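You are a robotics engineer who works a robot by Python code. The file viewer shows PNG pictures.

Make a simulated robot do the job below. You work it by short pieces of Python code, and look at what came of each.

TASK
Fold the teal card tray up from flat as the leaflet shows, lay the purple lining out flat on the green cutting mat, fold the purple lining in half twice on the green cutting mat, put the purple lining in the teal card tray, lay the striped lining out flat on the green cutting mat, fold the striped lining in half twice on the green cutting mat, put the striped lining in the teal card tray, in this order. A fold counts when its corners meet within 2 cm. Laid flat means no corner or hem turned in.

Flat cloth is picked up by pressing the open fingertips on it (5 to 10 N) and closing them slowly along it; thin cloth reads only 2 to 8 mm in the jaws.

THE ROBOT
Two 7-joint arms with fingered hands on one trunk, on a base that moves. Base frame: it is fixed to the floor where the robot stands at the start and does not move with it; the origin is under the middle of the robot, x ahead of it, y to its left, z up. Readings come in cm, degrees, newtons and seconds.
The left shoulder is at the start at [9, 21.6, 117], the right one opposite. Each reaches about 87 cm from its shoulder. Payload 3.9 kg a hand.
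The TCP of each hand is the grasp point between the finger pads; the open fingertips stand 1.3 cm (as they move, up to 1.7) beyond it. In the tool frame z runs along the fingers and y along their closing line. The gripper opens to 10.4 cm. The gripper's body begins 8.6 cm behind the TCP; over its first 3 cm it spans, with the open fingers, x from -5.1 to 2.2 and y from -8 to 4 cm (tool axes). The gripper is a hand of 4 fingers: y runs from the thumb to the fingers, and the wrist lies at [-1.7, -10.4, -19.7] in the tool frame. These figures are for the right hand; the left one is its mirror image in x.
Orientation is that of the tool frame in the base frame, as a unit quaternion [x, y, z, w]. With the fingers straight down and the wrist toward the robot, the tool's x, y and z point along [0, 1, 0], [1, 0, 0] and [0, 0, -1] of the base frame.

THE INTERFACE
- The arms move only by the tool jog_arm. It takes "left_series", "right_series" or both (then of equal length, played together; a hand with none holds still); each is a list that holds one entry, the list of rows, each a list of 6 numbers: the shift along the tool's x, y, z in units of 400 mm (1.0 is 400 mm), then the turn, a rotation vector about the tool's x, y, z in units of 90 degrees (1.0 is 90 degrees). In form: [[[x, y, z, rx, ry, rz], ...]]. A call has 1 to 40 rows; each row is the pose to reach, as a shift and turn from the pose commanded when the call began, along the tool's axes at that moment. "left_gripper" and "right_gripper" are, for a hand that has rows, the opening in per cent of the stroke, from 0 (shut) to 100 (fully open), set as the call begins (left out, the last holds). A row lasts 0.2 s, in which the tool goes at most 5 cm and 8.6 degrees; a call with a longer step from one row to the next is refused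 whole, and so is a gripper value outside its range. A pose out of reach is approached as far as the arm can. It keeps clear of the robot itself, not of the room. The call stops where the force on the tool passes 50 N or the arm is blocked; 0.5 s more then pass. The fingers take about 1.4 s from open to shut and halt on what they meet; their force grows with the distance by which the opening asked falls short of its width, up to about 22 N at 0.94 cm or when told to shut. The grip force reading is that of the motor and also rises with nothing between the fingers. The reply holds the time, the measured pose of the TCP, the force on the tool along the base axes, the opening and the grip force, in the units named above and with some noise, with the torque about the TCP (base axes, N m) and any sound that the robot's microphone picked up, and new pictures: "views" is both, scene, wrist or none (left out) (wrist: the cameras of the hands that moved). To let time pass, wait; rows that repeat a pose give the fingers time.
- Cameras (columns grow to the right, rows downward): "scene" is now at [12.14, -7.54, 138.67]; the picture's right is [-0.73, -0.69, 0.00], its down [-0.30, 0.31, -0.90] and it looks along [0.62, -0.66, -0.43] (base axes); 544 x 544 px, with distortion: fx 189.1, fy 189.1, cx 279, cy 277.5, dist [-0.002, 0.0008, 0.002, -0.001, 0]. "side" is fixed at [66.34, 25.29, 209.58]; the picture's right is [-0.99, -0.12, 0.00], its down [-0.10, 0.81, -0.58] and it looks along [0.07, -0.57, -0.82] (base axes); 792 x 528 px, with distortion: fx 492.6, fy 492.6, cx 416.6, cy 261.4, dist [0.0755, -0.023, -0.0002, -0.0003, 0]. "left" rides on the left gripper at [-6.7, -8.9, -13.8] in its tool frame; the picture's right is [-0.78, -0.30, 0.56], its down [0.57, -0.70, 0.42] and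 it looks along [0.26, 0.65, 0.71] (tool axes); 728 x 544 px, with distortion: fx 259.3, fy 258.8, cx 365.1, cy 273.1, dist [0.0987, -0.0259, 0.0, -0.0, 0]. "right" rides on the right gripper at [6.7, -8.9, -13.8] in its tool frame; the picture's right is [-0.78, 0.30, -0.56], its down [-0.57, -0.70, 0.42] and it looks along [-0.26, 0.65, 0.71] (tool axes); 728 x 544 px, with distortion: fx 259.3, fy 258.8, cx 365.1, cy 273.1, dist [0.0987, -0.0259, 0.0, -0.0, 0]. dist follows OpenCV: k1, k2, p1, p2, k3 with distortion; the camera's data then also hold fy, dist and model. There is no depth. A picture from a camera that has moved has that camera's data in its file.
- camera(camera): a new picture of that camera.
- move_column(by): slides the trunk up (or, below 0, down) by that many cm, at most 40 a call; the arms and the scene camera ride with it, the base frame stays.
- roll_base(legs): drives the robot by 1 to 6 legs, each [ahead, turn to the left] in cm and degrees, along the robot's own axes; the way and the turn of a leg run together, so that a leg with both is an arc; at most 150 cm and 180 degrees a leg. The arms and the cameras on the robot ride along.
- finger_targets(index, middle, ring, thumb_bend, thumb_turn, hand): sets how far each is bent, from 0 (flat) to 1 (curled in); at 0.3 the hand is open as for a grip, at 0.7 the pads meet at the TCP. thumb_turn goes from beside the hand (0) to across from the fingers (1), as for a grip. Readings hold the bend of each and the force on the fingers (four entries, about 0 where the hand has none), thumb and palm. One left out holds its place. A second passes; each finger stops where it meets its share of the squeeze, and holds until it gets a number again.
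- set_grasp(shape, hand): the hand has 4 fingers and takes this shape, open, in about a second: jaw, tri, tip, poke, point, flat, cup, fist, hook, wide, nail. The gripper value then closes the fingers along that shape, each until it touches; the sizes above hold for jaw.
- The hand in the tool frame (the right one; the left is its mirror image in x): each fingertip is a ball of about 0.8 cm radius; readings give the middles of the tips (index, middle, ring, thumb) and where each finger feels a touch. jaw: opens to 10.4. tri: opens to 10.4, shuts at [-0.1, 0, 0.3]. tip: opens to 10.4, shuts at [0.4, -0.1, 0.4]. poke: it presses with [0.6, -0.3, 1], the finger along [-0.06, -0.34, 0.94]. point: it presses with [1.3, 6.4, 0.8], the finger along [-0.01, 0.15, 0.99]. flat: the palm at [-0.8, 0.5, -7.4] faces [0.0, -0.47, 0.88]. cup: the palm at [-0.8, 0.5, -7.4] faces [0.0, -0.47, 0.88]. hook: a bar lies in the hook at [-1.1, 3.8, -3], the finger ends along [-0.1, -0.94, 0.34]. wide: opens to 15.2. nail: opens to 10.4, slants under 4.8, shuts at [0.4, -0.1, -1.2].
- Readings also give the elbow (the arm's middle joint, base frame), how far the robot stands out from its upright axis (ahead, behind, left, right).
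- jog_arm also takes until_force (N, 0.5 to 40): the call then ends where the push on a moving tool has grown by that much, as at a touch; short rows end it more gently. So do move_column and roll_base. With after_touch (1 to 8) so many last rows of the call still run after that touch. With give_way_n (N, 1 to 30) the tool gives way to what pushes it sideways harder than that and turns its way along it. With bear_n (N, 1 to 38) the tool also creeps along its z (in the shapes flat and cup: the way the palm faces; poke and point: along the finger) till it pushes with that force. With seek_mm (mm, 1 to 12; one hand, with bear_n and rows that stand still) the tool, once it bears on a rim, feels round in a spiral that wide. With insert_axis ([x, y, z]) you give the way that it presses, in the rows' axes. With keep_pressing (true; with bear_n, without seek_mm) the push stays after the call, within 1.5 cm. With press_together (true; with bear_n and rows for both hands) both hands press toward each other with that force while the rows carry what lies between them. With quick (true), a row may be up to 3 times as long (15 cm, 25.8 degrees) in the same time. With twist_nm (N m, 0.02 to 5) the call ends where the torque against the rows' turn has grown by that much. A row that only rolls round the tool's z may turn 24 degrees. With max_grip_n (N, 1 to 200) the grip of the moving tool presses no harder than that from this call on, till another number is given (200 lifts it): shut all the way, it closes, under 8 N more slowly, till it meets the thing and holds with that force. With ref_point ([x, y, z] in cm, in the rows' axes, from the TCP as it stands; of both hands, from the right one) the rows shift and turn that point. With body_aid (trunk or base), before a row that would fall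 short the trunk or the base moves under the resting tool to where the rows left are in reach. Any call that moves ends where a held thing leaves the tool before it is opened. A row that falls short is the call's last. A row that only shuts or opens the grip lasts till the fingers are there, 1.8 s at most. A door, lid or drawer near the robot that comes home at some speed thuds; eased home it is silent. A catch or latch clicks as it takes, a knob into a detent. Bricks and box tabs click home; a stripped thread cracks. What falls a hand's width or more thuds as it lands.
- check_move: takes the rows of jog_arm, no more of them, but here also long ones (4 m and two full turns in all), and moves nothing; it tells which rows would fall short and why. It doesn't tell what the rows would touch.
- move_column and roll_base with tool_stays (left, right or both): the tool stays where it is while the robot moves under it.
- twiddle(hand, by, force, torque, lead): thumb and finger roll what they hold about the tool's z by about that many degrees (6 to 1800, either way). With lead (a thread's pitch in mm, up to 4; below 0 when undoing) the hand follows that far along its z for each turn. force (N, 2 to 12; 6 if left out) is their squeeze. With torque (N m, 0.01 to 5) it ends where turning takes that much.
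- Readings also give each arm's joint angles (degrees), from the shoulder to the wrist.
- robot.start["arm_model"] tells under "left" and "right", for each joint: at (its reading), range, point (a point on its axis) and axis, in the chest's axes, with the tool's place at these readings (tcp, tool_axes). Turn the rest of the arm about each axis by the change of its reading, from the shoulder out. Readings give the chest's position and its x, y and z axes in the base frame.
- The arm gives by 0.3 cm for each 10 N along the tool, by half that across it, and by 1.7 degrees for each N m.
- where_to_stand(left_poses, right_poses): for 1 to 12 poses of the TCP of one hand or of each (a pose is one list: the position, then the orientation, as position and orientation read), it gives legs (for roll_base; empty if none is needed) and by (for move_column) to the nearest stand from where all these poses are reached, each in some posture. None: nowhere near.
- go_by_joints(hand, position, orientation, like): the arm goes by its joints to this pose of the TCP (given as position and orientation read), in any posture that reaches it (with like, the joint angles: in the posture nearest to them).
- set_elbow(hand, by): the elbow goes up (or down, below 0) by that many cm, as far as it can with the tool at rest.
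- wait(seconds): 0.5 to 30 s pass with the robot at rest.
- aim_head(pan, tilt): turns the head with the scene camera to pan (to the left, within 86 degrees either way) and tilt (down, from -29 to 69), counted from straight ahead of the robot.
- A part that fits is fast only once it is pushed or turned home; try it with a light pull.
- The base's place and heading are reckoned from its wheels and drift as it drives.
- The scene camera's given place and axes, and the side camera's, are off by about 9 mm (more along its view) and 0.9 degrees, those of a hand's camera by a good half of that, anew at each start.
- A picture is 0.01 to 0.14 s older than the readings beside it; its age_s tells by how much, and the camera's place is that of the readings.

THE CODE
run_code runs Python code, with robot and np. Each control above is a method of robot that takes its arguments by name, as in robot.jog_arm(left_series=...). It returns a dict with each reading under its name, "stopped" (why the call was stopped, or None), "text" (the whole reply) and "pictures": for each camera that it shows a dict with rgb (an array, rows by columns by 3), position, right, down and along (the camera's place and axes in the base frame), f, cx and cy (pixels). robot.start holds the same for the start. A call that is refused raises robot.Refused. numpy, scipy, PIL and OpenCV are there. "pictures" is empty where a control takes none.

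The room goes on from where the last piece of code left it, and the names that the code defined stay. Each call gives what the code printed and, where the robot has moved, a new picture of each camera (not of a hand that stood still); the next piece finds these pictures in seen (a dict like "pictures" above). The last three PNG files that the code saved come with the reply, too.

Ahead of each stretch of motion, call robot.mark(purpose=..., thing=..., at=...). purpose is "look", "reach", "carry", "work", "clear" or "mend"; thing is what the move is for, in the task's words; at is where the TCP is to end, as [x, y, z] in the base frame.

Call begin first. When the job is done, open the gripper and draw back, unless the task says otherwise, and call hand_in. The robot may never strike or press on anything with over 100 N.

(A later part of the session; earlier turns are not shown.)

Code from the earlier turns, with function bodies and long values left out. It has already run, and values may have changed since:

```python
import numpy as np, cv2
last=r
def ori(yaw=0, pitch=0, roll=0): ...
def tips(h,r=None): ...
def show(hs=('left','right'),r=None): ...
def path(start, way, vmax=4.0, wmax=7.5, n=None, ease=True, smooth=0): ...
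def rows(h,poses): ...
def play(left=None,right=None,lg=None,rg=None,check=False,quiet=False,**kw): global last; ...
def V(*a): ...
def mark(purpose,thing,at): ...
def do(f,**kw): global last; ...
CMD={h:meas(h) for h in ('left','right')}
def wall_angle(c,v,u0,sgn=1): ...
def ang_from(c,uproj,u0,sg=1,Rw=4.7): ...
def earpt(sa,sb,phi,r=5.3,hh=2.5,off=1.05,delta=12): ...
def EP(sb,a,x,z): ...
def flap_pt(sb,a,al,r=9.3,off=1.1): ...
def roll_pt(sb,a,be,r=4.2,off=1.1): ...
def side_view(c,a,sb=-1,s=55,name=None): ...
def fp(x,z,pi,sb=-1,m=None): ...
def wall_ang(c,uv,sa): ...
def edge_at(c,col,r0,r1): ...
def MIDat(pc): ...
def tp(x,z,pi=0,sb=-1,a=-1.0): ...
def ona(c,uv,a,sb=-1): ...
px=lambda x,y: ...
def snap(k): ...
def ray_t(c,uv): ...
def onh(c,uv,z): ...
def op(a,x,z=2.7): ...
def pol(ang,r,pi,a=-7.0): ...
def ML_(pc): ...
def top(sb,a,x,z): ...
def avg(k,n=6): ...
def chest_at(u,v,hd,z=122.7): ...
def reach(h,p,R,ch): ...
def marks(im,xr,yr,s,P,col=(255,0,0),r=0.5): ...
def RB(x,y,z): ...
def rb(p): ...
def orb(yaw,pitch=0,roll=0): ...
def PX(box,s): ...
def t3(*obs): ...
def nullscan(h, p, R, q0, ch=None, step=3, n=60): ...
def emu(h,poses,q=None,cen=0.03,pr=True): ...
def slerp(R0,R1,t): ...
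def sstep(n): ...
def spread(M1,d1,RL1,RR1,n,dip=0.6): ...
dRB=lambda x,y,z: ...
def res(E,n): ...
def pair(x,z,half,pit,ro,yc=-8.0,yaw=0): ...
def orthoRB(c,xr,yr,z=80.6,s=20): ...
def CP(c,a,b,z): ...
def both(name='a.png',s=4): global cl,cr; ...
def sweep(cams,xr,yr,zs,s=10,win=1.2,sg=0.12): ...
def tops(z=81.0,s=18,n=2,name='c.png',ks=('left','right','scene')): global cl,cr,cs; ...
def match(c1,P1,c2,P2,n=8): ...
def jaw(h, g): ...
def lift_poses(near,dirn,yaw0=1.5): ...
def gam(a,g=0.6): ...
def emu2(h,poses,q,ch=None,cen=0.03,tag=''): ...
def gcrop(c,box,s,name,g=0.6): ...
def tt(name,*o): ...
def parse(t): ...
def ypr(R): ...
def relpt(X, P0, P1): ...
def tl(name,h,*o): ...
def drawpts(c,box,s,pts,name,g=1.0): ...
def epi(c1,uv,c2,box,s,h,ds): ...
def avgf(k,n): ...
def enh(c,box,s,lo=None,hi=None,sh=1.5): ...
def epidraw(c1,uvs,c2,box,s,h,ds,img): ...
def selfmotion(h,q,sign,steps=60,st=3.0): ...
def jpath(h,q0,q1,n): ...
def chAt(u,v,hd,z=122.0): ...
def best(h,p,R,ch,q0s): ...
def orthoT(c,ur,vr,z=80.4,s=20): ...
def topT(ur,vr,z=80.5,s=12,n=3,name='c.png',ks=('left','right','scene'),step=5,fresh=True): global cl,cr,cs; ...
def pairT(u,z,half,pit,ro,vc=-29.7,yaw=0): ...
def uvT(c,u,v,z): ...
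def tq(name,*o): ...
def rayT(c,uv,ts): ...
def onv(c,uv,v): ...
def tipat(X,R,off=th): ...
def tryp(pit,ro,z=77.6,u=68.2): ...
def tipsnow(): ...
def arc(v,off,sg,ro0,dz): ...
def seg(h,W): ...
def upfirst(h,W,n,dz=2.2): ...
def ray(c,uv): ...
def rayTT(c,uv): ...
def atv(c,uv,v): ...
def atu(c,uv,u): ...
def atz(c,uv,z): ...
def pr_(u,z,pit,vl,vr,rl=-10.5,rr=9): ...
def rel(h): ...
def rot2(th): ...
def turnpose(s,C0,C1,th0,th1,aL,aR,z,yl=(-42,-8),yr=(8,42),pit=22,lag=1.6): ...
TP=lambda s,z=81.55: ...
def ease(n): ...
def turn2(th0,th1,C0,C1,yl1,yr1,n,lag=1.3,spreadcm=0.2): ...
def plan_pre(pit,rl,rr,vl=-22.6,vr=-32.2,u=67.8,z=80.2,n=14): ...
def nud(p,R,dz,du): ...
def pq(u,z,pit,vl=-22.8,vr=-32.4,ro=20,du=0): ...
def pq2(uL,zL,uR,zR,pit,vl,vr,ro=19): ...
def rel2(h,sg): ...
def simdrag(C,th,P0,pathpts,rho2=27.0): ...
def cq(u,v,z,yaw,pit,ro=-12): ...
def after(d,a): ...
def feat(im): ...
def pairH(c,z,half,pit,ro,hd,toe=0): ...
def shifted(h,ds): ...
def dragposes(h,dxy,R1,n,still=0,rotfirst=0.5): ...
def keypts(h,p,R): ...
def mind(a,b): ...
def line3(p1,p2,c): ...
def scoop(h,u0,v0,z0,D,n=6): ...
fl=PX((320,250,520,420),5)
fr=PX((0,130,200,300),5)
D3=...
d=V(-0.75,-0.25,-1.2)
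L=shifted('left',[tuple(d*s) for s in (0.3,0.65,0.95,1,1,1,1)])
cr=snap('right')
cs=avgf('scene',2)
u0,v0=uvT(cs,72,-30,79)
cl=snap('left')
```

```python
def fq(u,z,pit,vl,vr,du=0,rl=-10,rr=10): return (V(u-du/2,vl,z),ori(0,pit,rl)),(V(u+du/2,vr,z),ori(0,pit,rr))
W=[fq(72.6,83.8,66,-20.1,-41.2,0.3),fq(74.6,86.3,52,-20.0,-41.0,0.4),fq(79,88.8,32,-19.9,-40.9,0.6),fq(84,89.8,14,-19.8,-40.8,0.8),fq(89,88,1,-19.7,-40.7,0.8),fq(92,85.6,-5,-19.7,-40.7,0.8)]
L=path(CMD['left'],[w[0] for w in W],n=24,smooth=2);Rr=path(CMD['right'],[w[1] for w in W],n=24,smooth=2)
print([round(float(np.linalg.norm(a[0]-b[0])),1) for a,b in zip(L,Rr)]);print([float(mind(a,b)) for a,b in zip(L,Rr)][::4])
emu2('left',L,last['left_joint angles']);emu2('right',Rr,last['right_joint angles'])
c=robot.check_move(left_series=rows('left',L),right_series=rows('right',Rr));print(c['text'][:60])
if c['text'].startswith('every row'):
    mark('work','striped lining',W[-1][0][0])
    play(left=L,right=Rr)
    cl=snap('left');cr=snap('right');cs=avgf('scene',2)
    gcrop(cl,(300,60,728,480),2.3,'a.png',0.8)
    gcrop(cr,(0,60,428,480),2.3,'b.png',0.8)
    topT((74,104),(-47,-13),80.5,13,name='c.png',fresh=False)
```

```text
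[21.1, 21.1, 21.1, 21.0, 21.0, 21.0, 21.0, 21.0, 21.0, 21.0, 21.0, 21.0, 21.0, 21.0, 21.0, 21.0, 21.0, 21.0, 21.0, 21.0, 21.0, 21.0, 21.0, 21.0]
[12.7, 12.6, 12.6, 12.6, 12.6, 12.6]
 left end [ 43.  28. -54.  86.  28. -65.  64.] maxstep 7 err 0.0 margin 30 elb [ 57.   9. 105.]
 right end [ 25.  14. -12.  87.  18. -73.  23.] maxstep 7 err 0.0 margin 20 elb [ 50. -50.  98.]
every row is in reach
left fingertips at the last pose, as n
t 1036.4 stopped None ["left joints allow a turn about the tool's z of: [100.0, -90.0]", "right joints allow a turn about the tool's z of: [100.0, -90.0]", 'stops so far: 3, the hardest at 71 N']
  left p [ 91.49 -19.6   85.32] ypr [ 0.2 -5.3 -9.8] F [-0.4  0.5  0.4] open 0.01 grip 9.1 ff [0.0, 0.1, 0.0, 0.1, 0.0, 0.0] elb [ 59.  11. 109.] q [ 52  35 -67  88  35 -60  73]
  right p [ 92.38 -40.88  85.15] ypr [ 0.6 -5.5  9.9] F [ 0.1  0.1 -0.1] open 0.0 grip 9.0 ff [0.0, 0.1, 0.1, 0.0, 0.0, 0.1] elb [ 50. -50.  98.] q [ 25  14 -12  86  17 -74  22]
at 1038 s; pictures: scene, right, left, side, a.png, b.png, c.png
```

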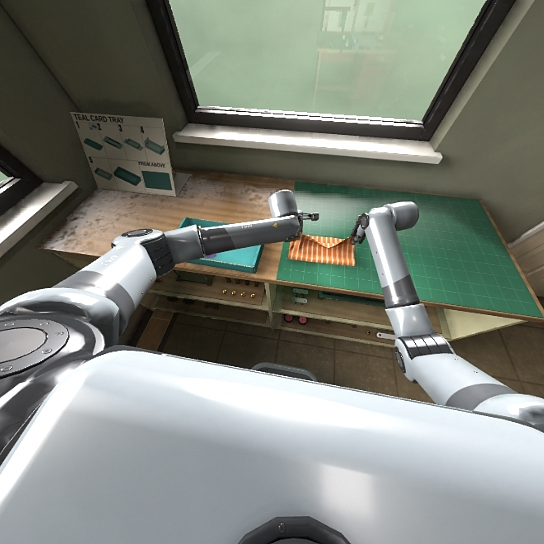

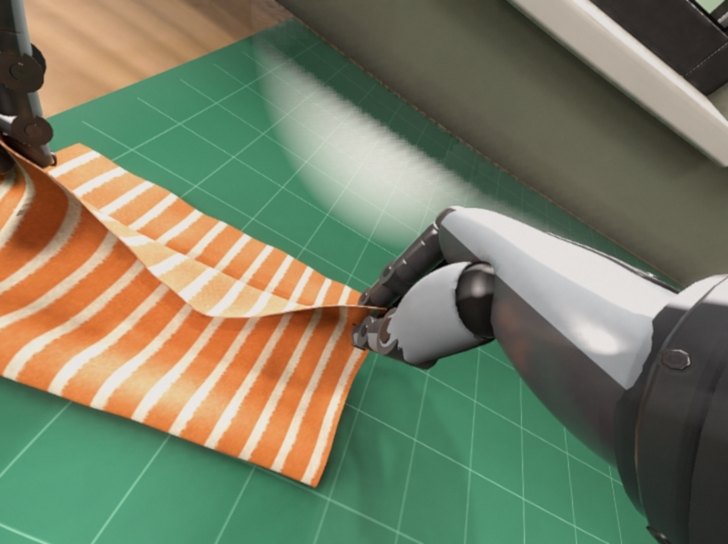

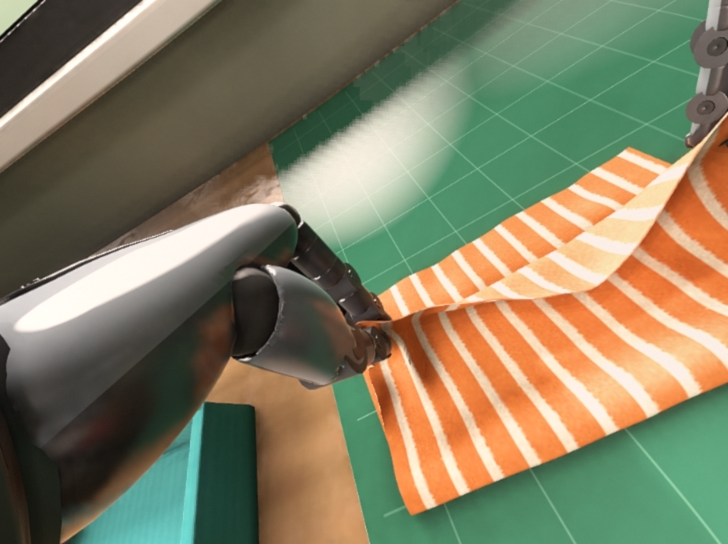

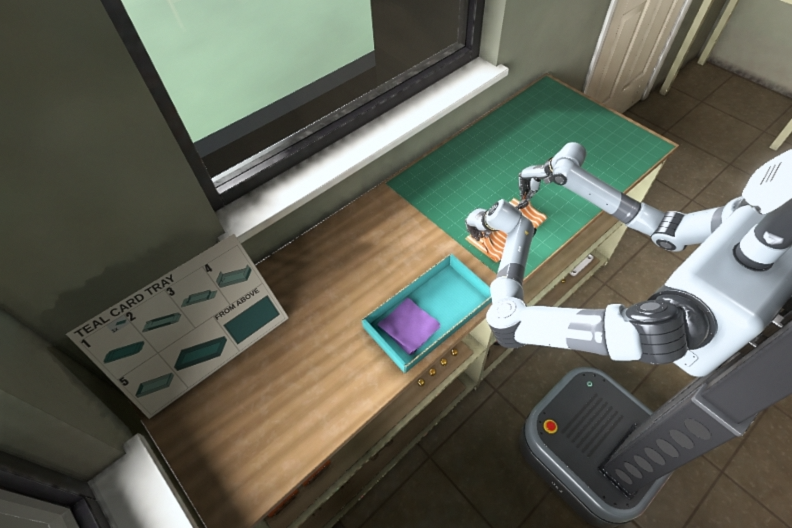

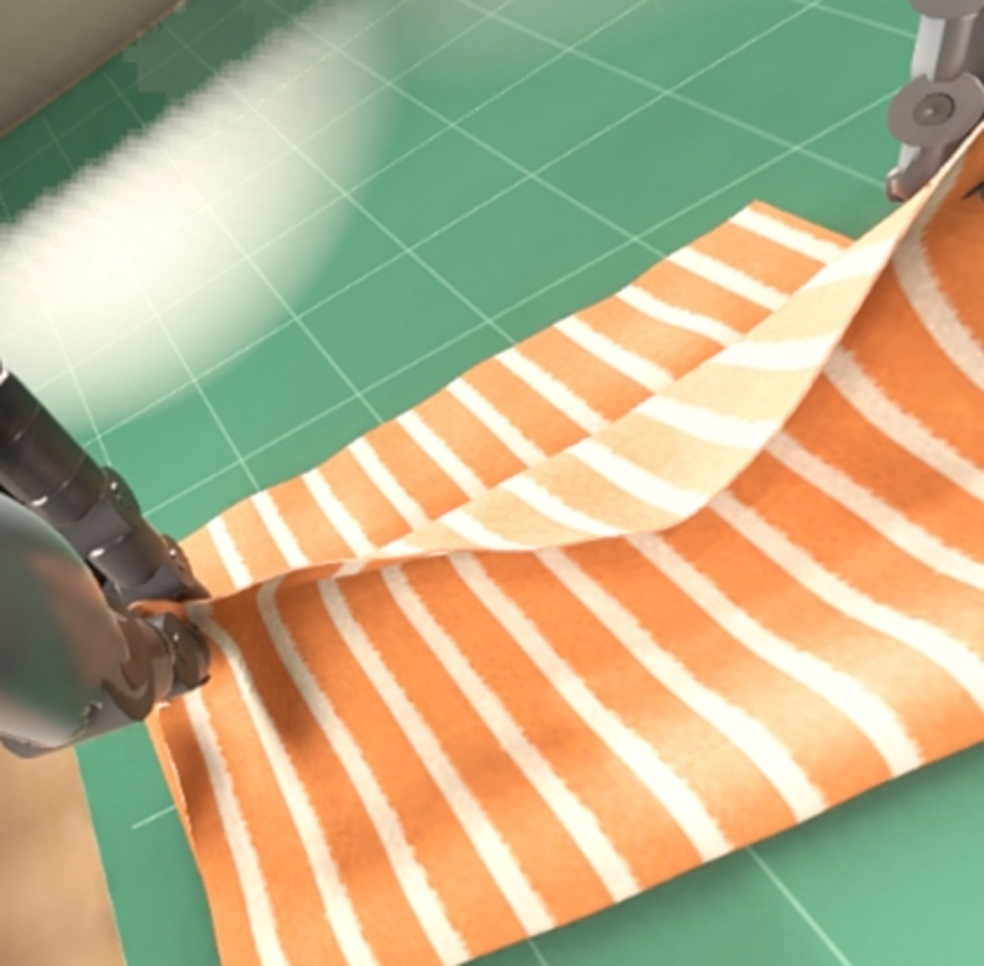

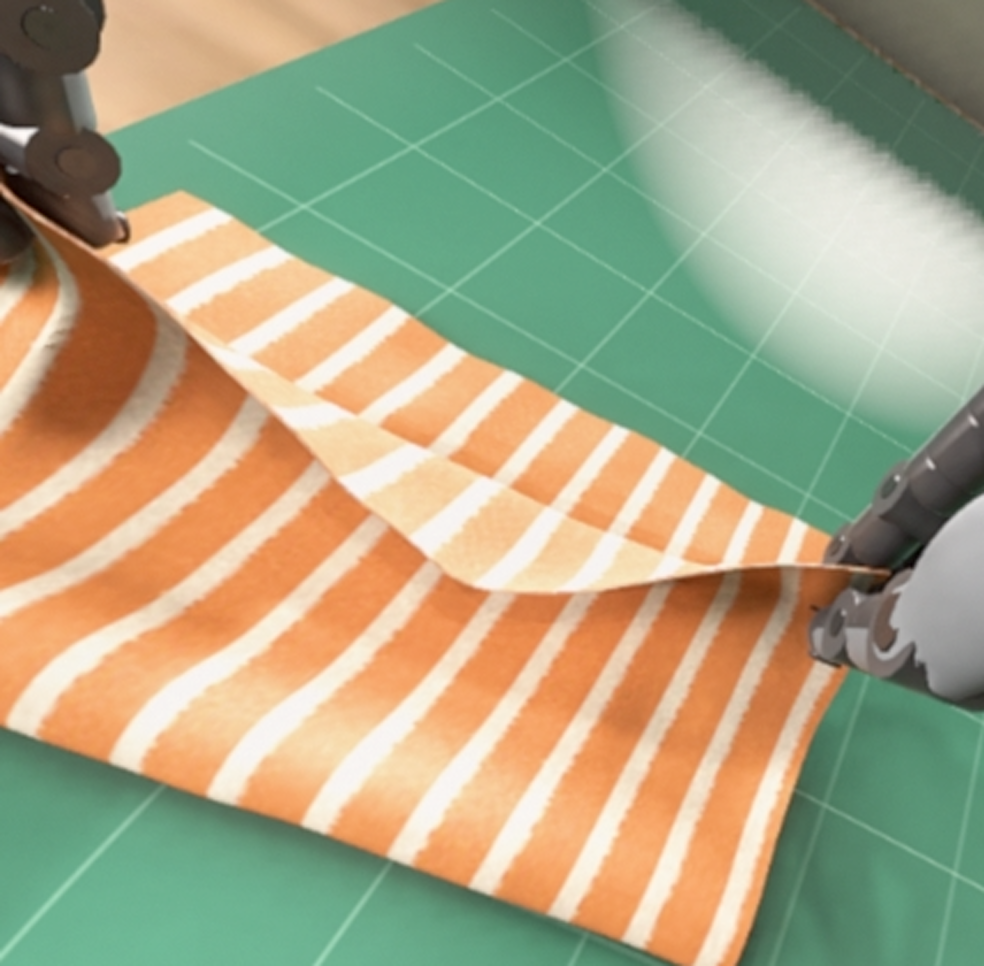

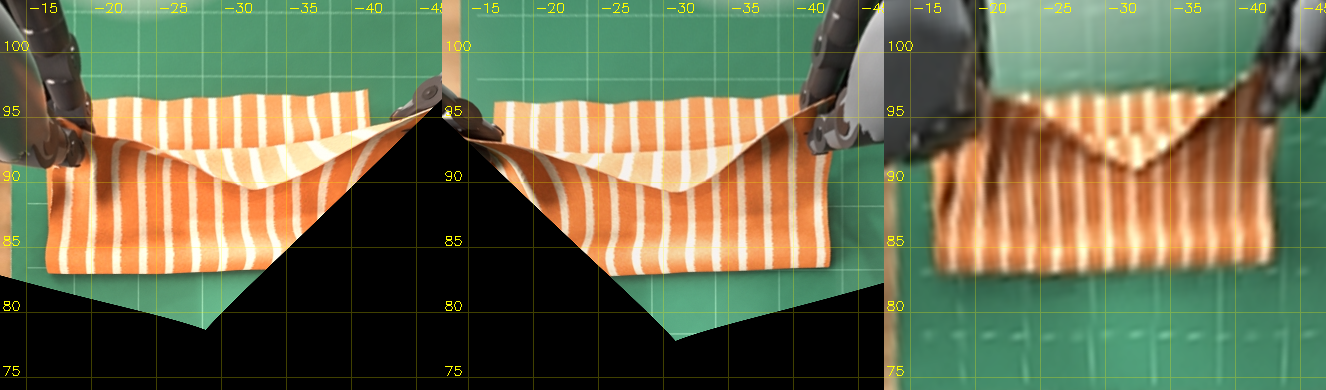

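```python
fl=PX((300,60,728,480),2.3);fr=PX((0,60,428,480),2.3)
a={4:(345,570),5:(400,552),6:(495,548),7:(612,535),8:(690,505),9:(755,445),10:(820,362),11:(875,270)}
b={4:(232,360),5:(290,420),6:(355,487),7:(422,545),8:(490,587),9:(575,588),10:(668,578),11:(738,568)}
for k in a: tq('s%d'%k,(cl,fl(*a[k])),(cr,fr(*b[k])))
print('C',atz(cl,fl(757,201),80.45).round(2),'D',atz(cr,fr(181,191),80.45).round(2))
print('fold ends',atz(cl,(413,514),80.9).round(2),atz(cr,(316,487),80.9).round(2))
print(tips('left'),tips('right'))
```

```text
s4 [ 91.   -24.46  83.73] [0.13 0.13]
s5 [ 90.73 -25.99  83.19] [0.35 0.35]
s6 [ 89.96 -28.05  82.75] [0.25 0.25]
s7 [ 89.19 -30.28  82.83] [0.08 0.08]
s8 [ 89.11 -32.14  82.48] [0.13 0.13]
s9 [ 89.82 -33.98  82.76] [0.04 0.04]
s10 [ 90.9  -36.01  83.32] [0.21 0.21]
s11 [ 91.83 -37.6   84.28] [0.16 0.16]
C [ 97.13 -41.26  80.45] D [ 96.17 -17.    80.45]
fold ends [ 83.04 -16.92  80.9 ] [ 83.53 -42.66  80.9 ]
[[ 91.82 -20.35  84.9 ]
 [ 91.64 -18.59  84.67]
 [ 91.51 -16.72  84.82]
 [ 90.62 -19.65  85.12]] [[ 92.75 -40.09  84.89]
 [ 92.59 -41.91  84.44]
 [ 92.43 -43.69  84.49]
 [ 91.57 -40.76  84.91]]
at 1038 s; pictures: none, as the robot has not moved
```

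```python
pl,Rl=CMD['left'];pr,Rr_=CMD['right']
gl=(pl+V(1.6,0.7,-0.4),ori(0,-13,-10));gr=(pr+V(1.6,0.1,-0.3),ori(0,-13,10))
mark('work','striped lining',gl[0])
play(left=path(CMD['left'],[gl],n=7),right=path(CMD['right'],[gr],n=7),until_force=3)
cl=snap('left');cr=snap('right');cs=avgf('scene',2)
gcrop(cl,(300,60,728,480),2.3,'a.png',0.8)
gcrop(cr,(0,60,428,480),2.3,'b.png',0.8)
topT((76,104),(-47,-13),80.5,13,name='c.png',fresh=False)
```

```text
t 1041.1 stopped None ["left joints allow a turn about the tool's z of: [80.0, -70.0]", "right joints allow a turn about the tool's z of: [80.0, -60.0]", 'stops so far: 3, the hardest at 71 N']
  left p [ 93.04 -18.88  84.72] ypr [  0.6 -13.3  -9.9] F [0.5 0.2 0.6] open 0.01 grip 8.6 ff [0.0, 0.0, 0.1, 0.0, 0.0, 0.0] elb [ 60.   8. 110.] q [ 56  32 -66  78  48 -61  64]
  right p [ 94.11 -40.63  84.8 ] ypr [  0.6 -13.7   9.6] F [-0.4  0.5 -0.7] open 0.0 grip 8.7 ff [0.0, 0.0, 0.1, 0.0, 0.1, 0.1] elb [ 54. -49. 101.] q [ 34  14 -12  74  22 -78  21]
at 1043 s; pictures: scene, right, left, side, a.png, b.png, c.png
```

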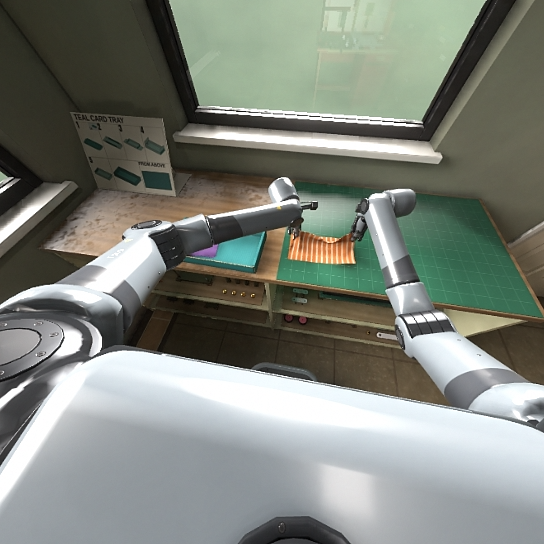

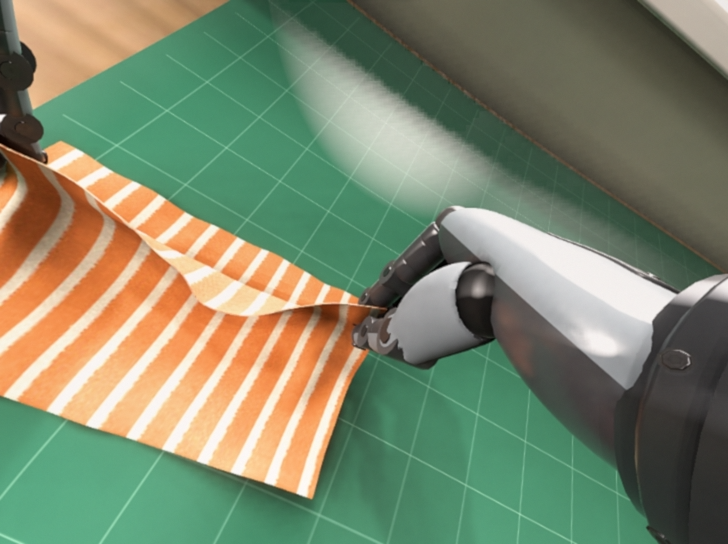

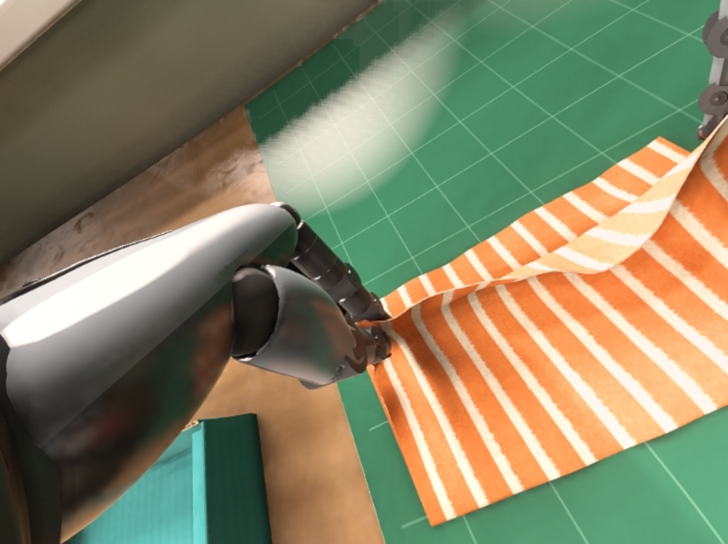

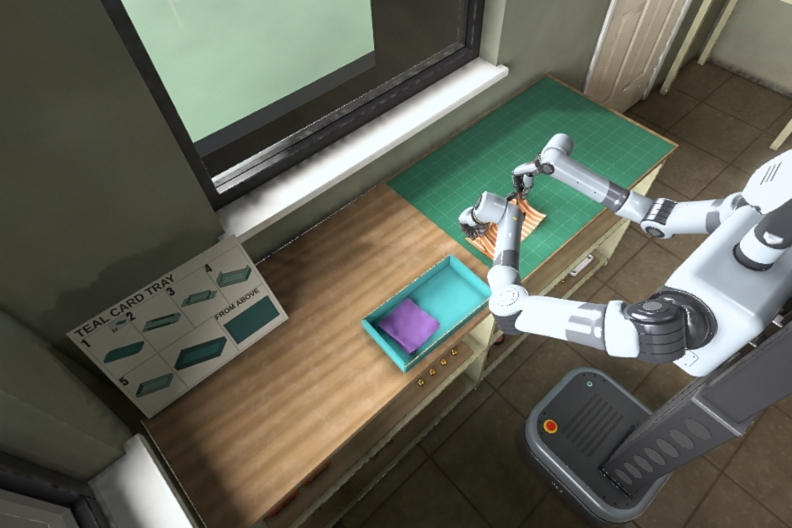

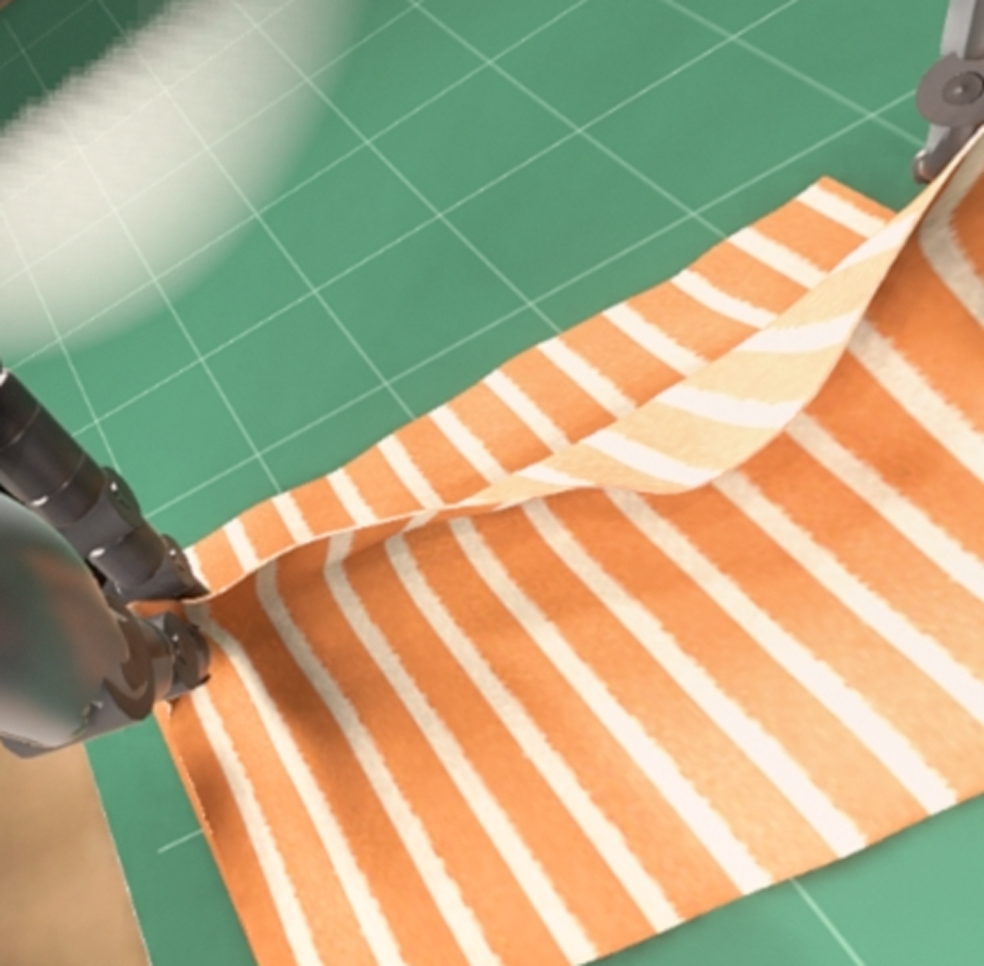

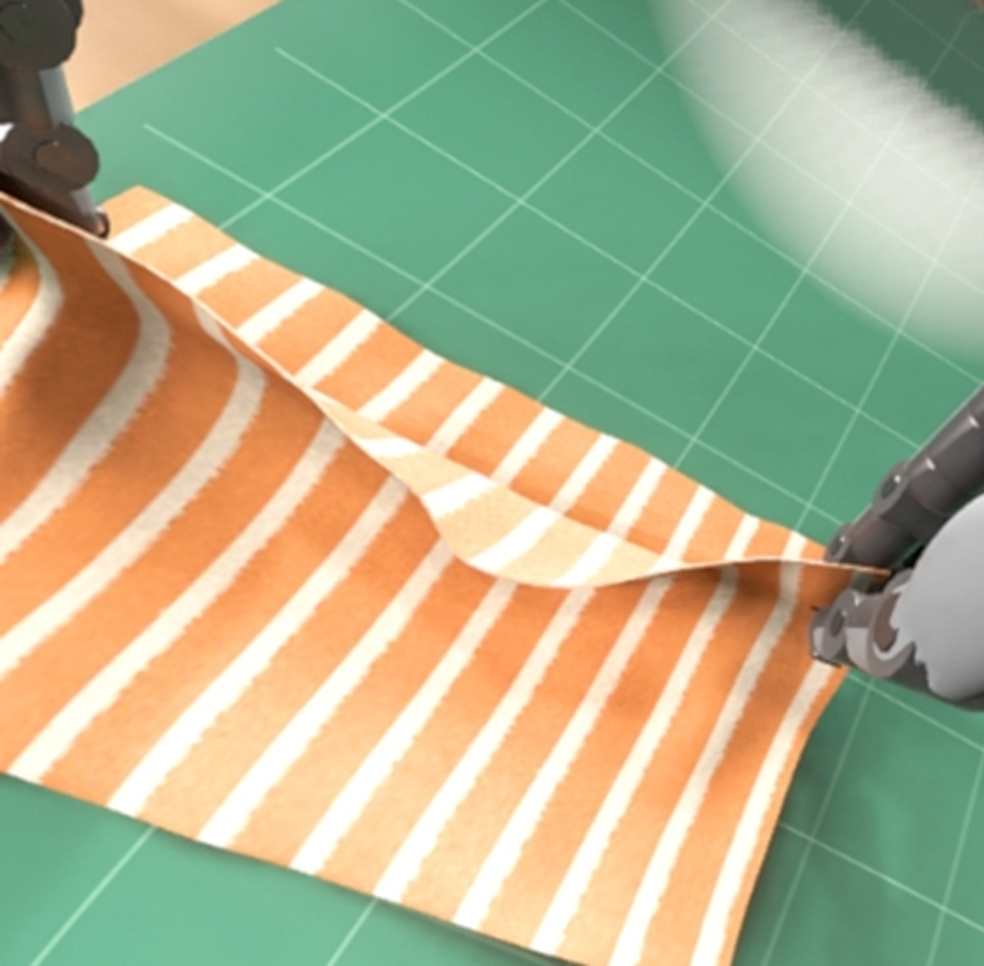

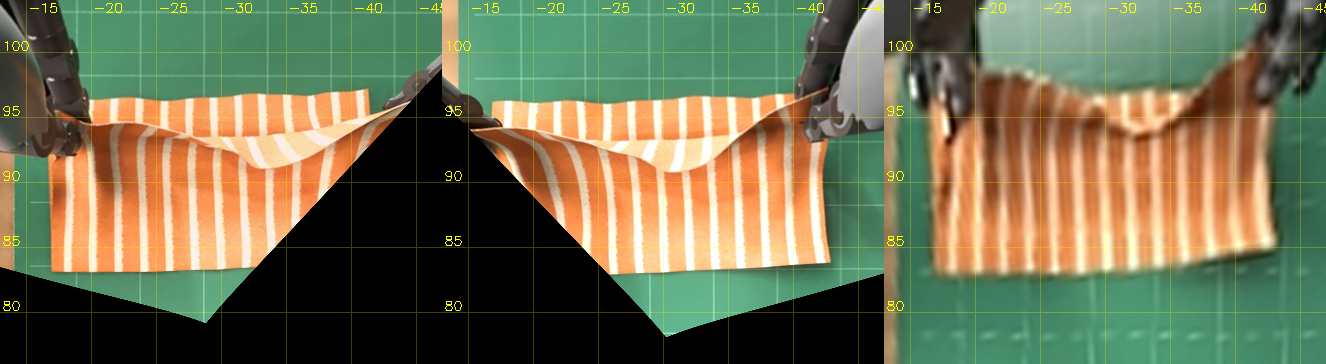

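```python
gl=(V(94.55,-18.55,82.9),ori(0,-14,-10));gr=(V(95.45,-41.0,82.9),ori(0,-14,10))
mark('work','striped lining',gl[0])
play(left=path(CMD['left'],[gl],n=8),right=path(CMD['right'],[gr],n=8),until_force=2.5)
print(tips('left'),tips('right'))
cl=snap('left');cr=snap('right');cs=avgf('scene',2)
gcrop(cl,(300,60,728,480),2.3,'a.png',0.8)
gcrop(cr,(0,60,428,480),2.3,'b.png',0.8)
topT((76,104),(-47,-13),80.5,13,name='c.png',fresh=False)
```

```text
t 1045.9 stopped None ["left joints allow a turn about the tool's z of: [60.0, -60.0]", "right joints allow a turn about the tool's z of: [70.0, -50.0]", 'stops so far: 3, the hardest at 71 N']
  left p [ 94.56 -18.45  82.5 ] ypr [  0.7 -13.8  -9.6] F [-0.6  0.1  0.2] open 0.01 grip 9.0 ff [0.0, 0.1, 0.1, 0.0, 0.0, 0.1] elb [ 61.   7. 110.] q [ 56  28 -66  70  49 -58  61]
  right p [ 95.46 -41.14  82.31] ypr [  0.7 -14.7  10. ] F [0.5 0.2 0.2] open 0.0 grip 9.0 ff [0.0, 0.1, 0.0, 0.0, 0.0, 0.0] elb [ 55. -48. 102.] q [ 38  13 -12  64  23 -73  19]
[[ 94.83 -19.2   82.03]
 [ 94.61 -17.44  81.84]
 [ 94.49 -15.57  82.01]
 [ 93.68 -18.5   82.43]] [[ 95.78 -40.35  81.99]
 [ 95.55 -42.17  81.58]
 [ 95.41 -43.95  81.65]
 [ 94.62 -41.02  82.21]]
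at 1048 s; pictures: scene, right, left, side, a.png, b.png, c.png
```

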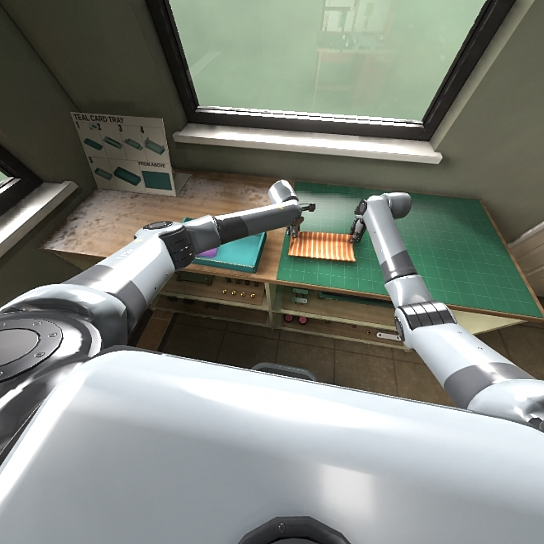

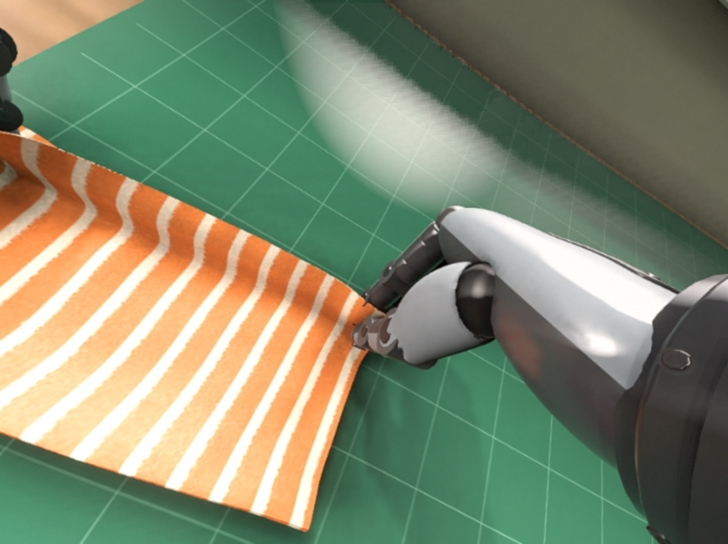

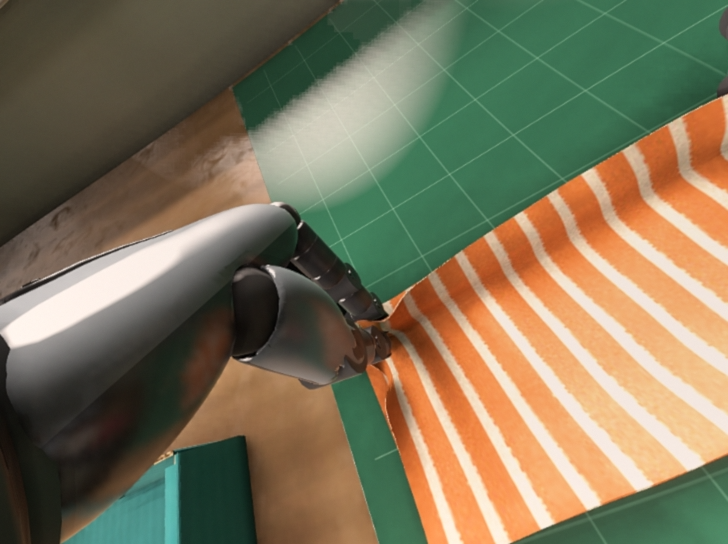

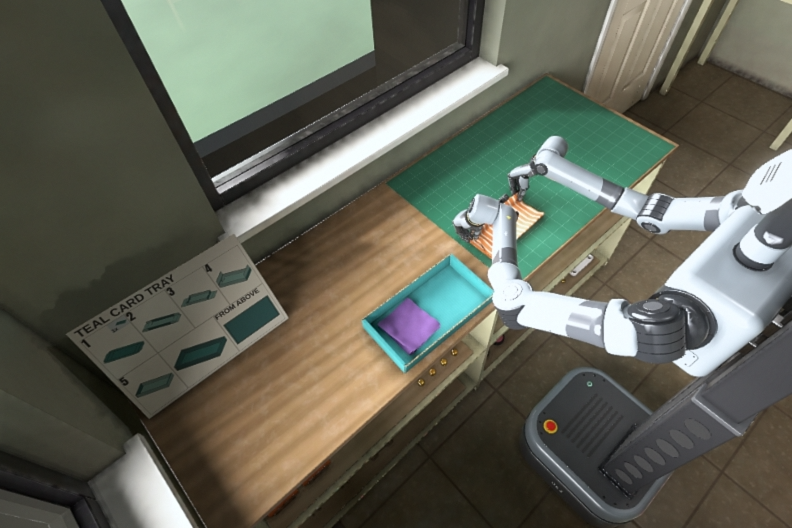

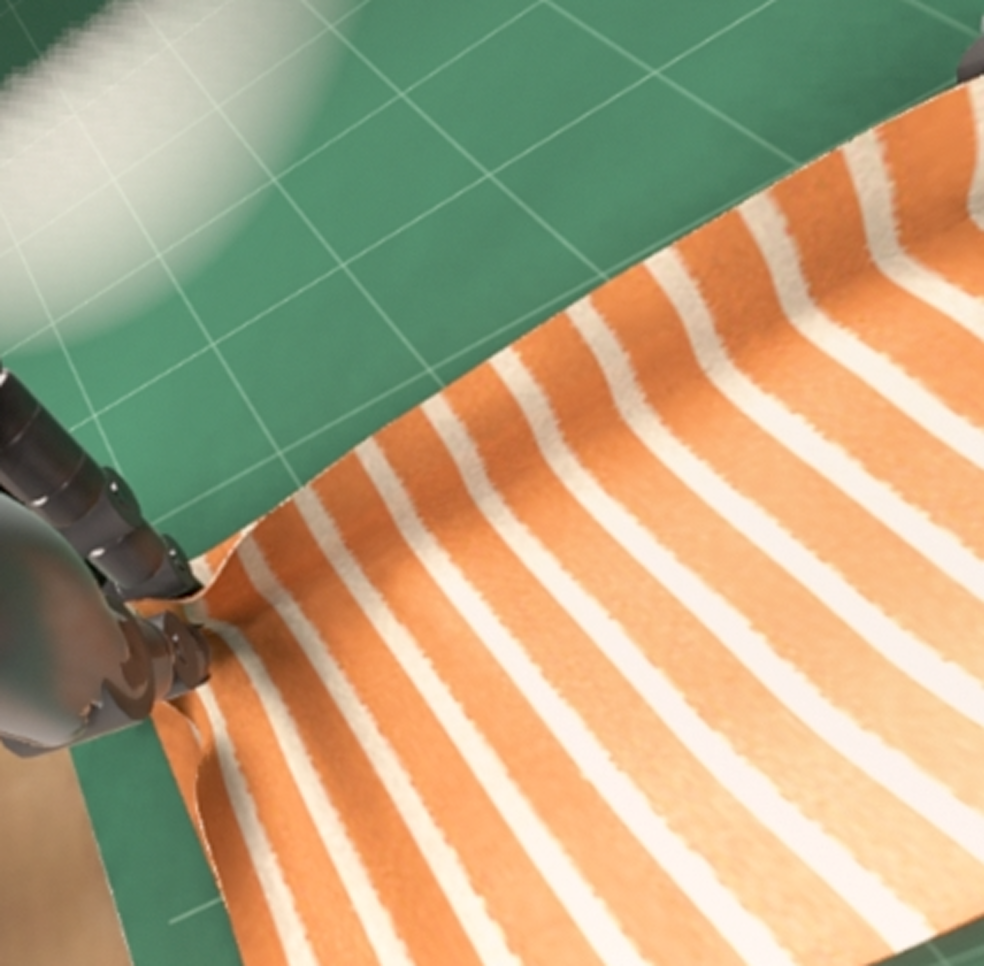

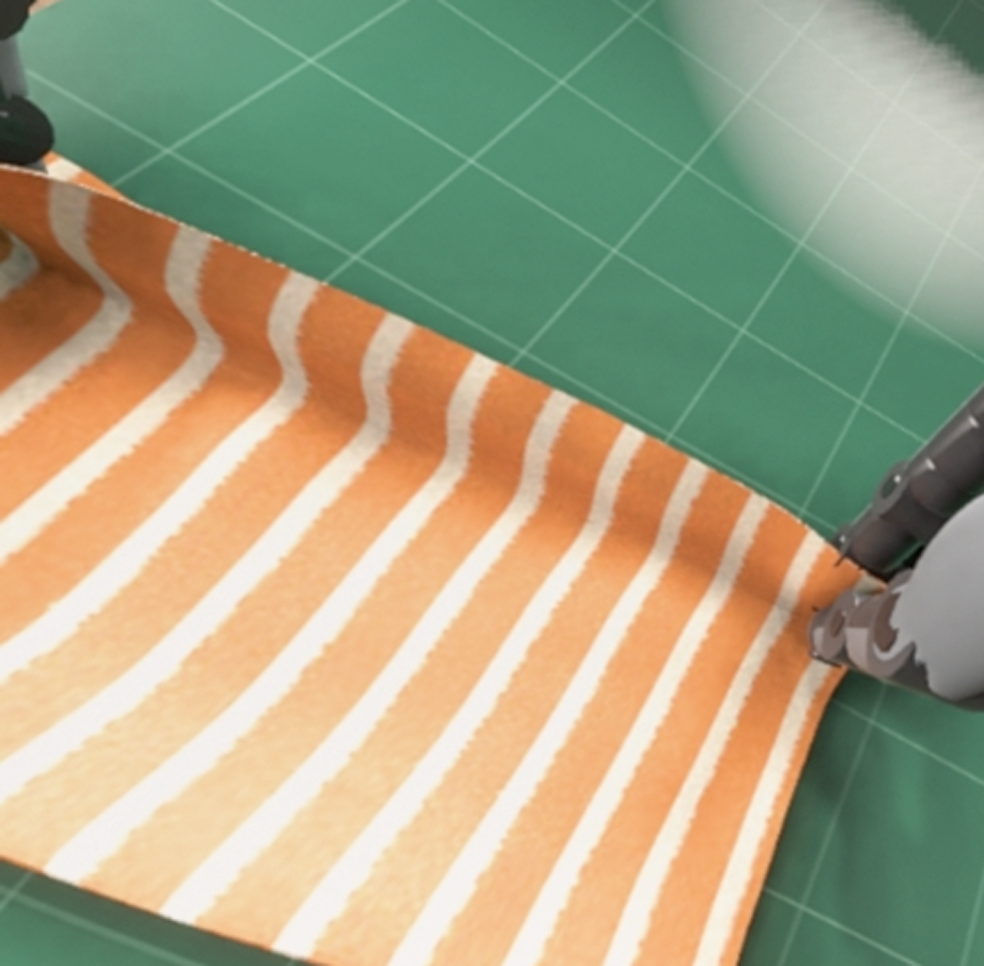

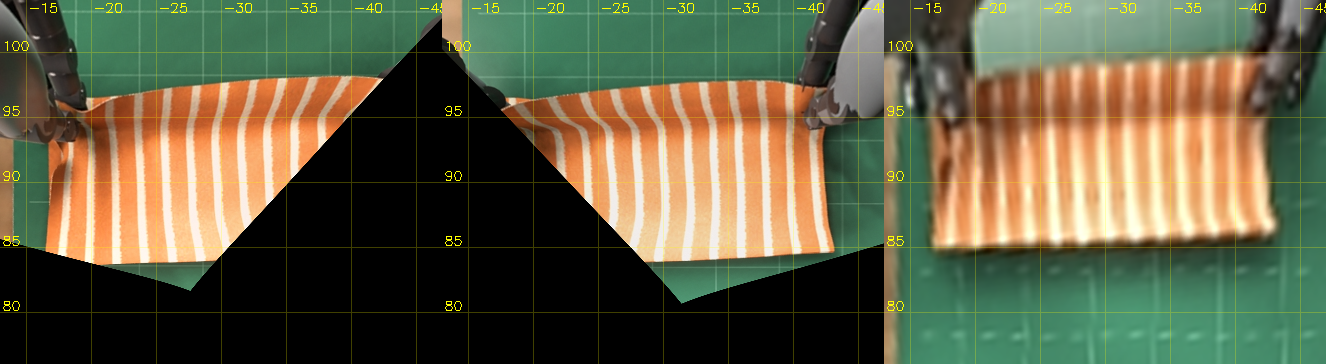

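```python
fl=PX((300,60,728,480),2.3);fr=PX((0,60,428,480),2.3)
a={3:(245,537),4:(303,490),5:(367,440),6:(433,397),7:(503,350),8:(580,301),9:(658,253),10:(754,198),11:(862,135)}
b={3:(70,181),4:(197,230),5:(307,276),6:(402,317),7:(487,357),8:(564,393),9:(634,428),10:(700,463),11:(760,496)}
H={k:tq('s%d'%k,(cl,fl(*a[k])),(cr,fr(*b[k]))) for k in a}
ka={5:(405,520),7:(552,445),9:(715,365),11:(885,255)};kb={5:(292,390),7:(455,470),9:(600,520),11:(730,580)}
K={k:tq('knee%d'%k,(cl,fl(*ka[k])),(cr,fr(*kb[k]))) for k in ka}
for k in K: print(k,'flat end',(K[k][0]+np.linalg.norm(H[k]-K[k])).round(2))
tq('fold s7',(cl,(589,505)),(cr,(79,458)));tq('fold s8',(cl,(640,489)),(cr,(128,474)))
```

```text
s3 [ 95.24 -21.66  83.46] [0.08 0.08]
s4 [ 95.78 -23.51  83.03] [0.07 0.07]
s5 [ 96.18 -25.53  82.86] [0.1 0.1]
s6 [ 96.47 -27.46  82.66] [0.07 0.07]
s7 [ 96.72 -29.45  82.52] [0.09 0.09]
s8 [ 96.9  -31.44  82.49] [0.09 0.09]
s9 [ 97.07 -33.41  82.36] [0.1 0.1]
s10 [ 97.08 -35.46  82.47] [0.09 0.09]
s11 [ 96.97 -37.4   82.84] [0.11 0.11]
knee5 [ 94.32 -25.62  80.4 ] [0.31 0.31]
knee7 [ 94.41 -29.77  80.2 ] [0.3 0.3]
knee9 [ 94.7  -33.74  80.26] [0.02 0.02]
knee11 [ 95.09 -37.94  80.25] [0.12 0.12]
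5 flat end 97.41
7 flat end 97.7
9 flat end 97.89
11 flat end 98.33
fold s7 [ 76.83 -25.95  60.1 ] [0.12 0.12]
fold s8 [ 76.89 -30.53  60.14] [0.26 0.26]
at 1048 s; pictures: none, as the robot has not moved
```

```python
W=[((V(93.7,-18.65,84.6),ori(0,-11,-10)),(V(94.6,-40.95,84.6),ori(0,-11,10))),((V(91.7,-18.7,85.6),ori(0,-8,-10)),(V(92.6,-41.0,85.6),ori(0,-8,10)))]
mark('mend','striped lining',W[-1][0][0])
play(left=path(CMD['left'],[w[0] for w in W],n=8,smooth=1),right=path(CMD['right'],[w[1] for w in W],n=8,smooth=1),until_force=4)
cl=snap('left');cr=snap('right');cs=avgf('scene',2)
gcrop(cl,(300,60,728,544),2.1,'a.png',0.8)
gcrop(cr,(0,60,428,544),2.1,'b.png',0.8)
topT((76,104),(-47,-13),80.8,13,name='c.png',fresh=False)
```

```text
t 1051.0 stopped None ["left joints allow a turn about the tool's z of: [90.0, -80.0]", "right joints allow a turn about the tool's z of: [100.0, -80.0]", 'stops so far: 3, the hardest at 71 N']
  left p [ 91.58 -18.73  85.29] ypr [ 0.7 -8.3 -9.6] F [-1.   0.2  0.1] open 0.01 grip 9.0 ff [0.1, 0.0, 0.1, 0.0, 0.0, 0.0] elb [ 59.  11. 110.] q [ 53  36 -67  87  40 -61  71]
  right p [ 92.61 -41.06  85.13] ypr [ 0.1 -8.9  9.9] F [ 0.4 -0.6  0.1] open 0.0 grip 9.1 ff [0.1, 0.0, 0.0, 0.0, 0.0, 0.0] elb [ 51. -49.  99.] q [ 27  14 -11  83  19 -76  22]
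at 1051 s; pictures: scene, right, left, side, a.png, b.png, c.png
```

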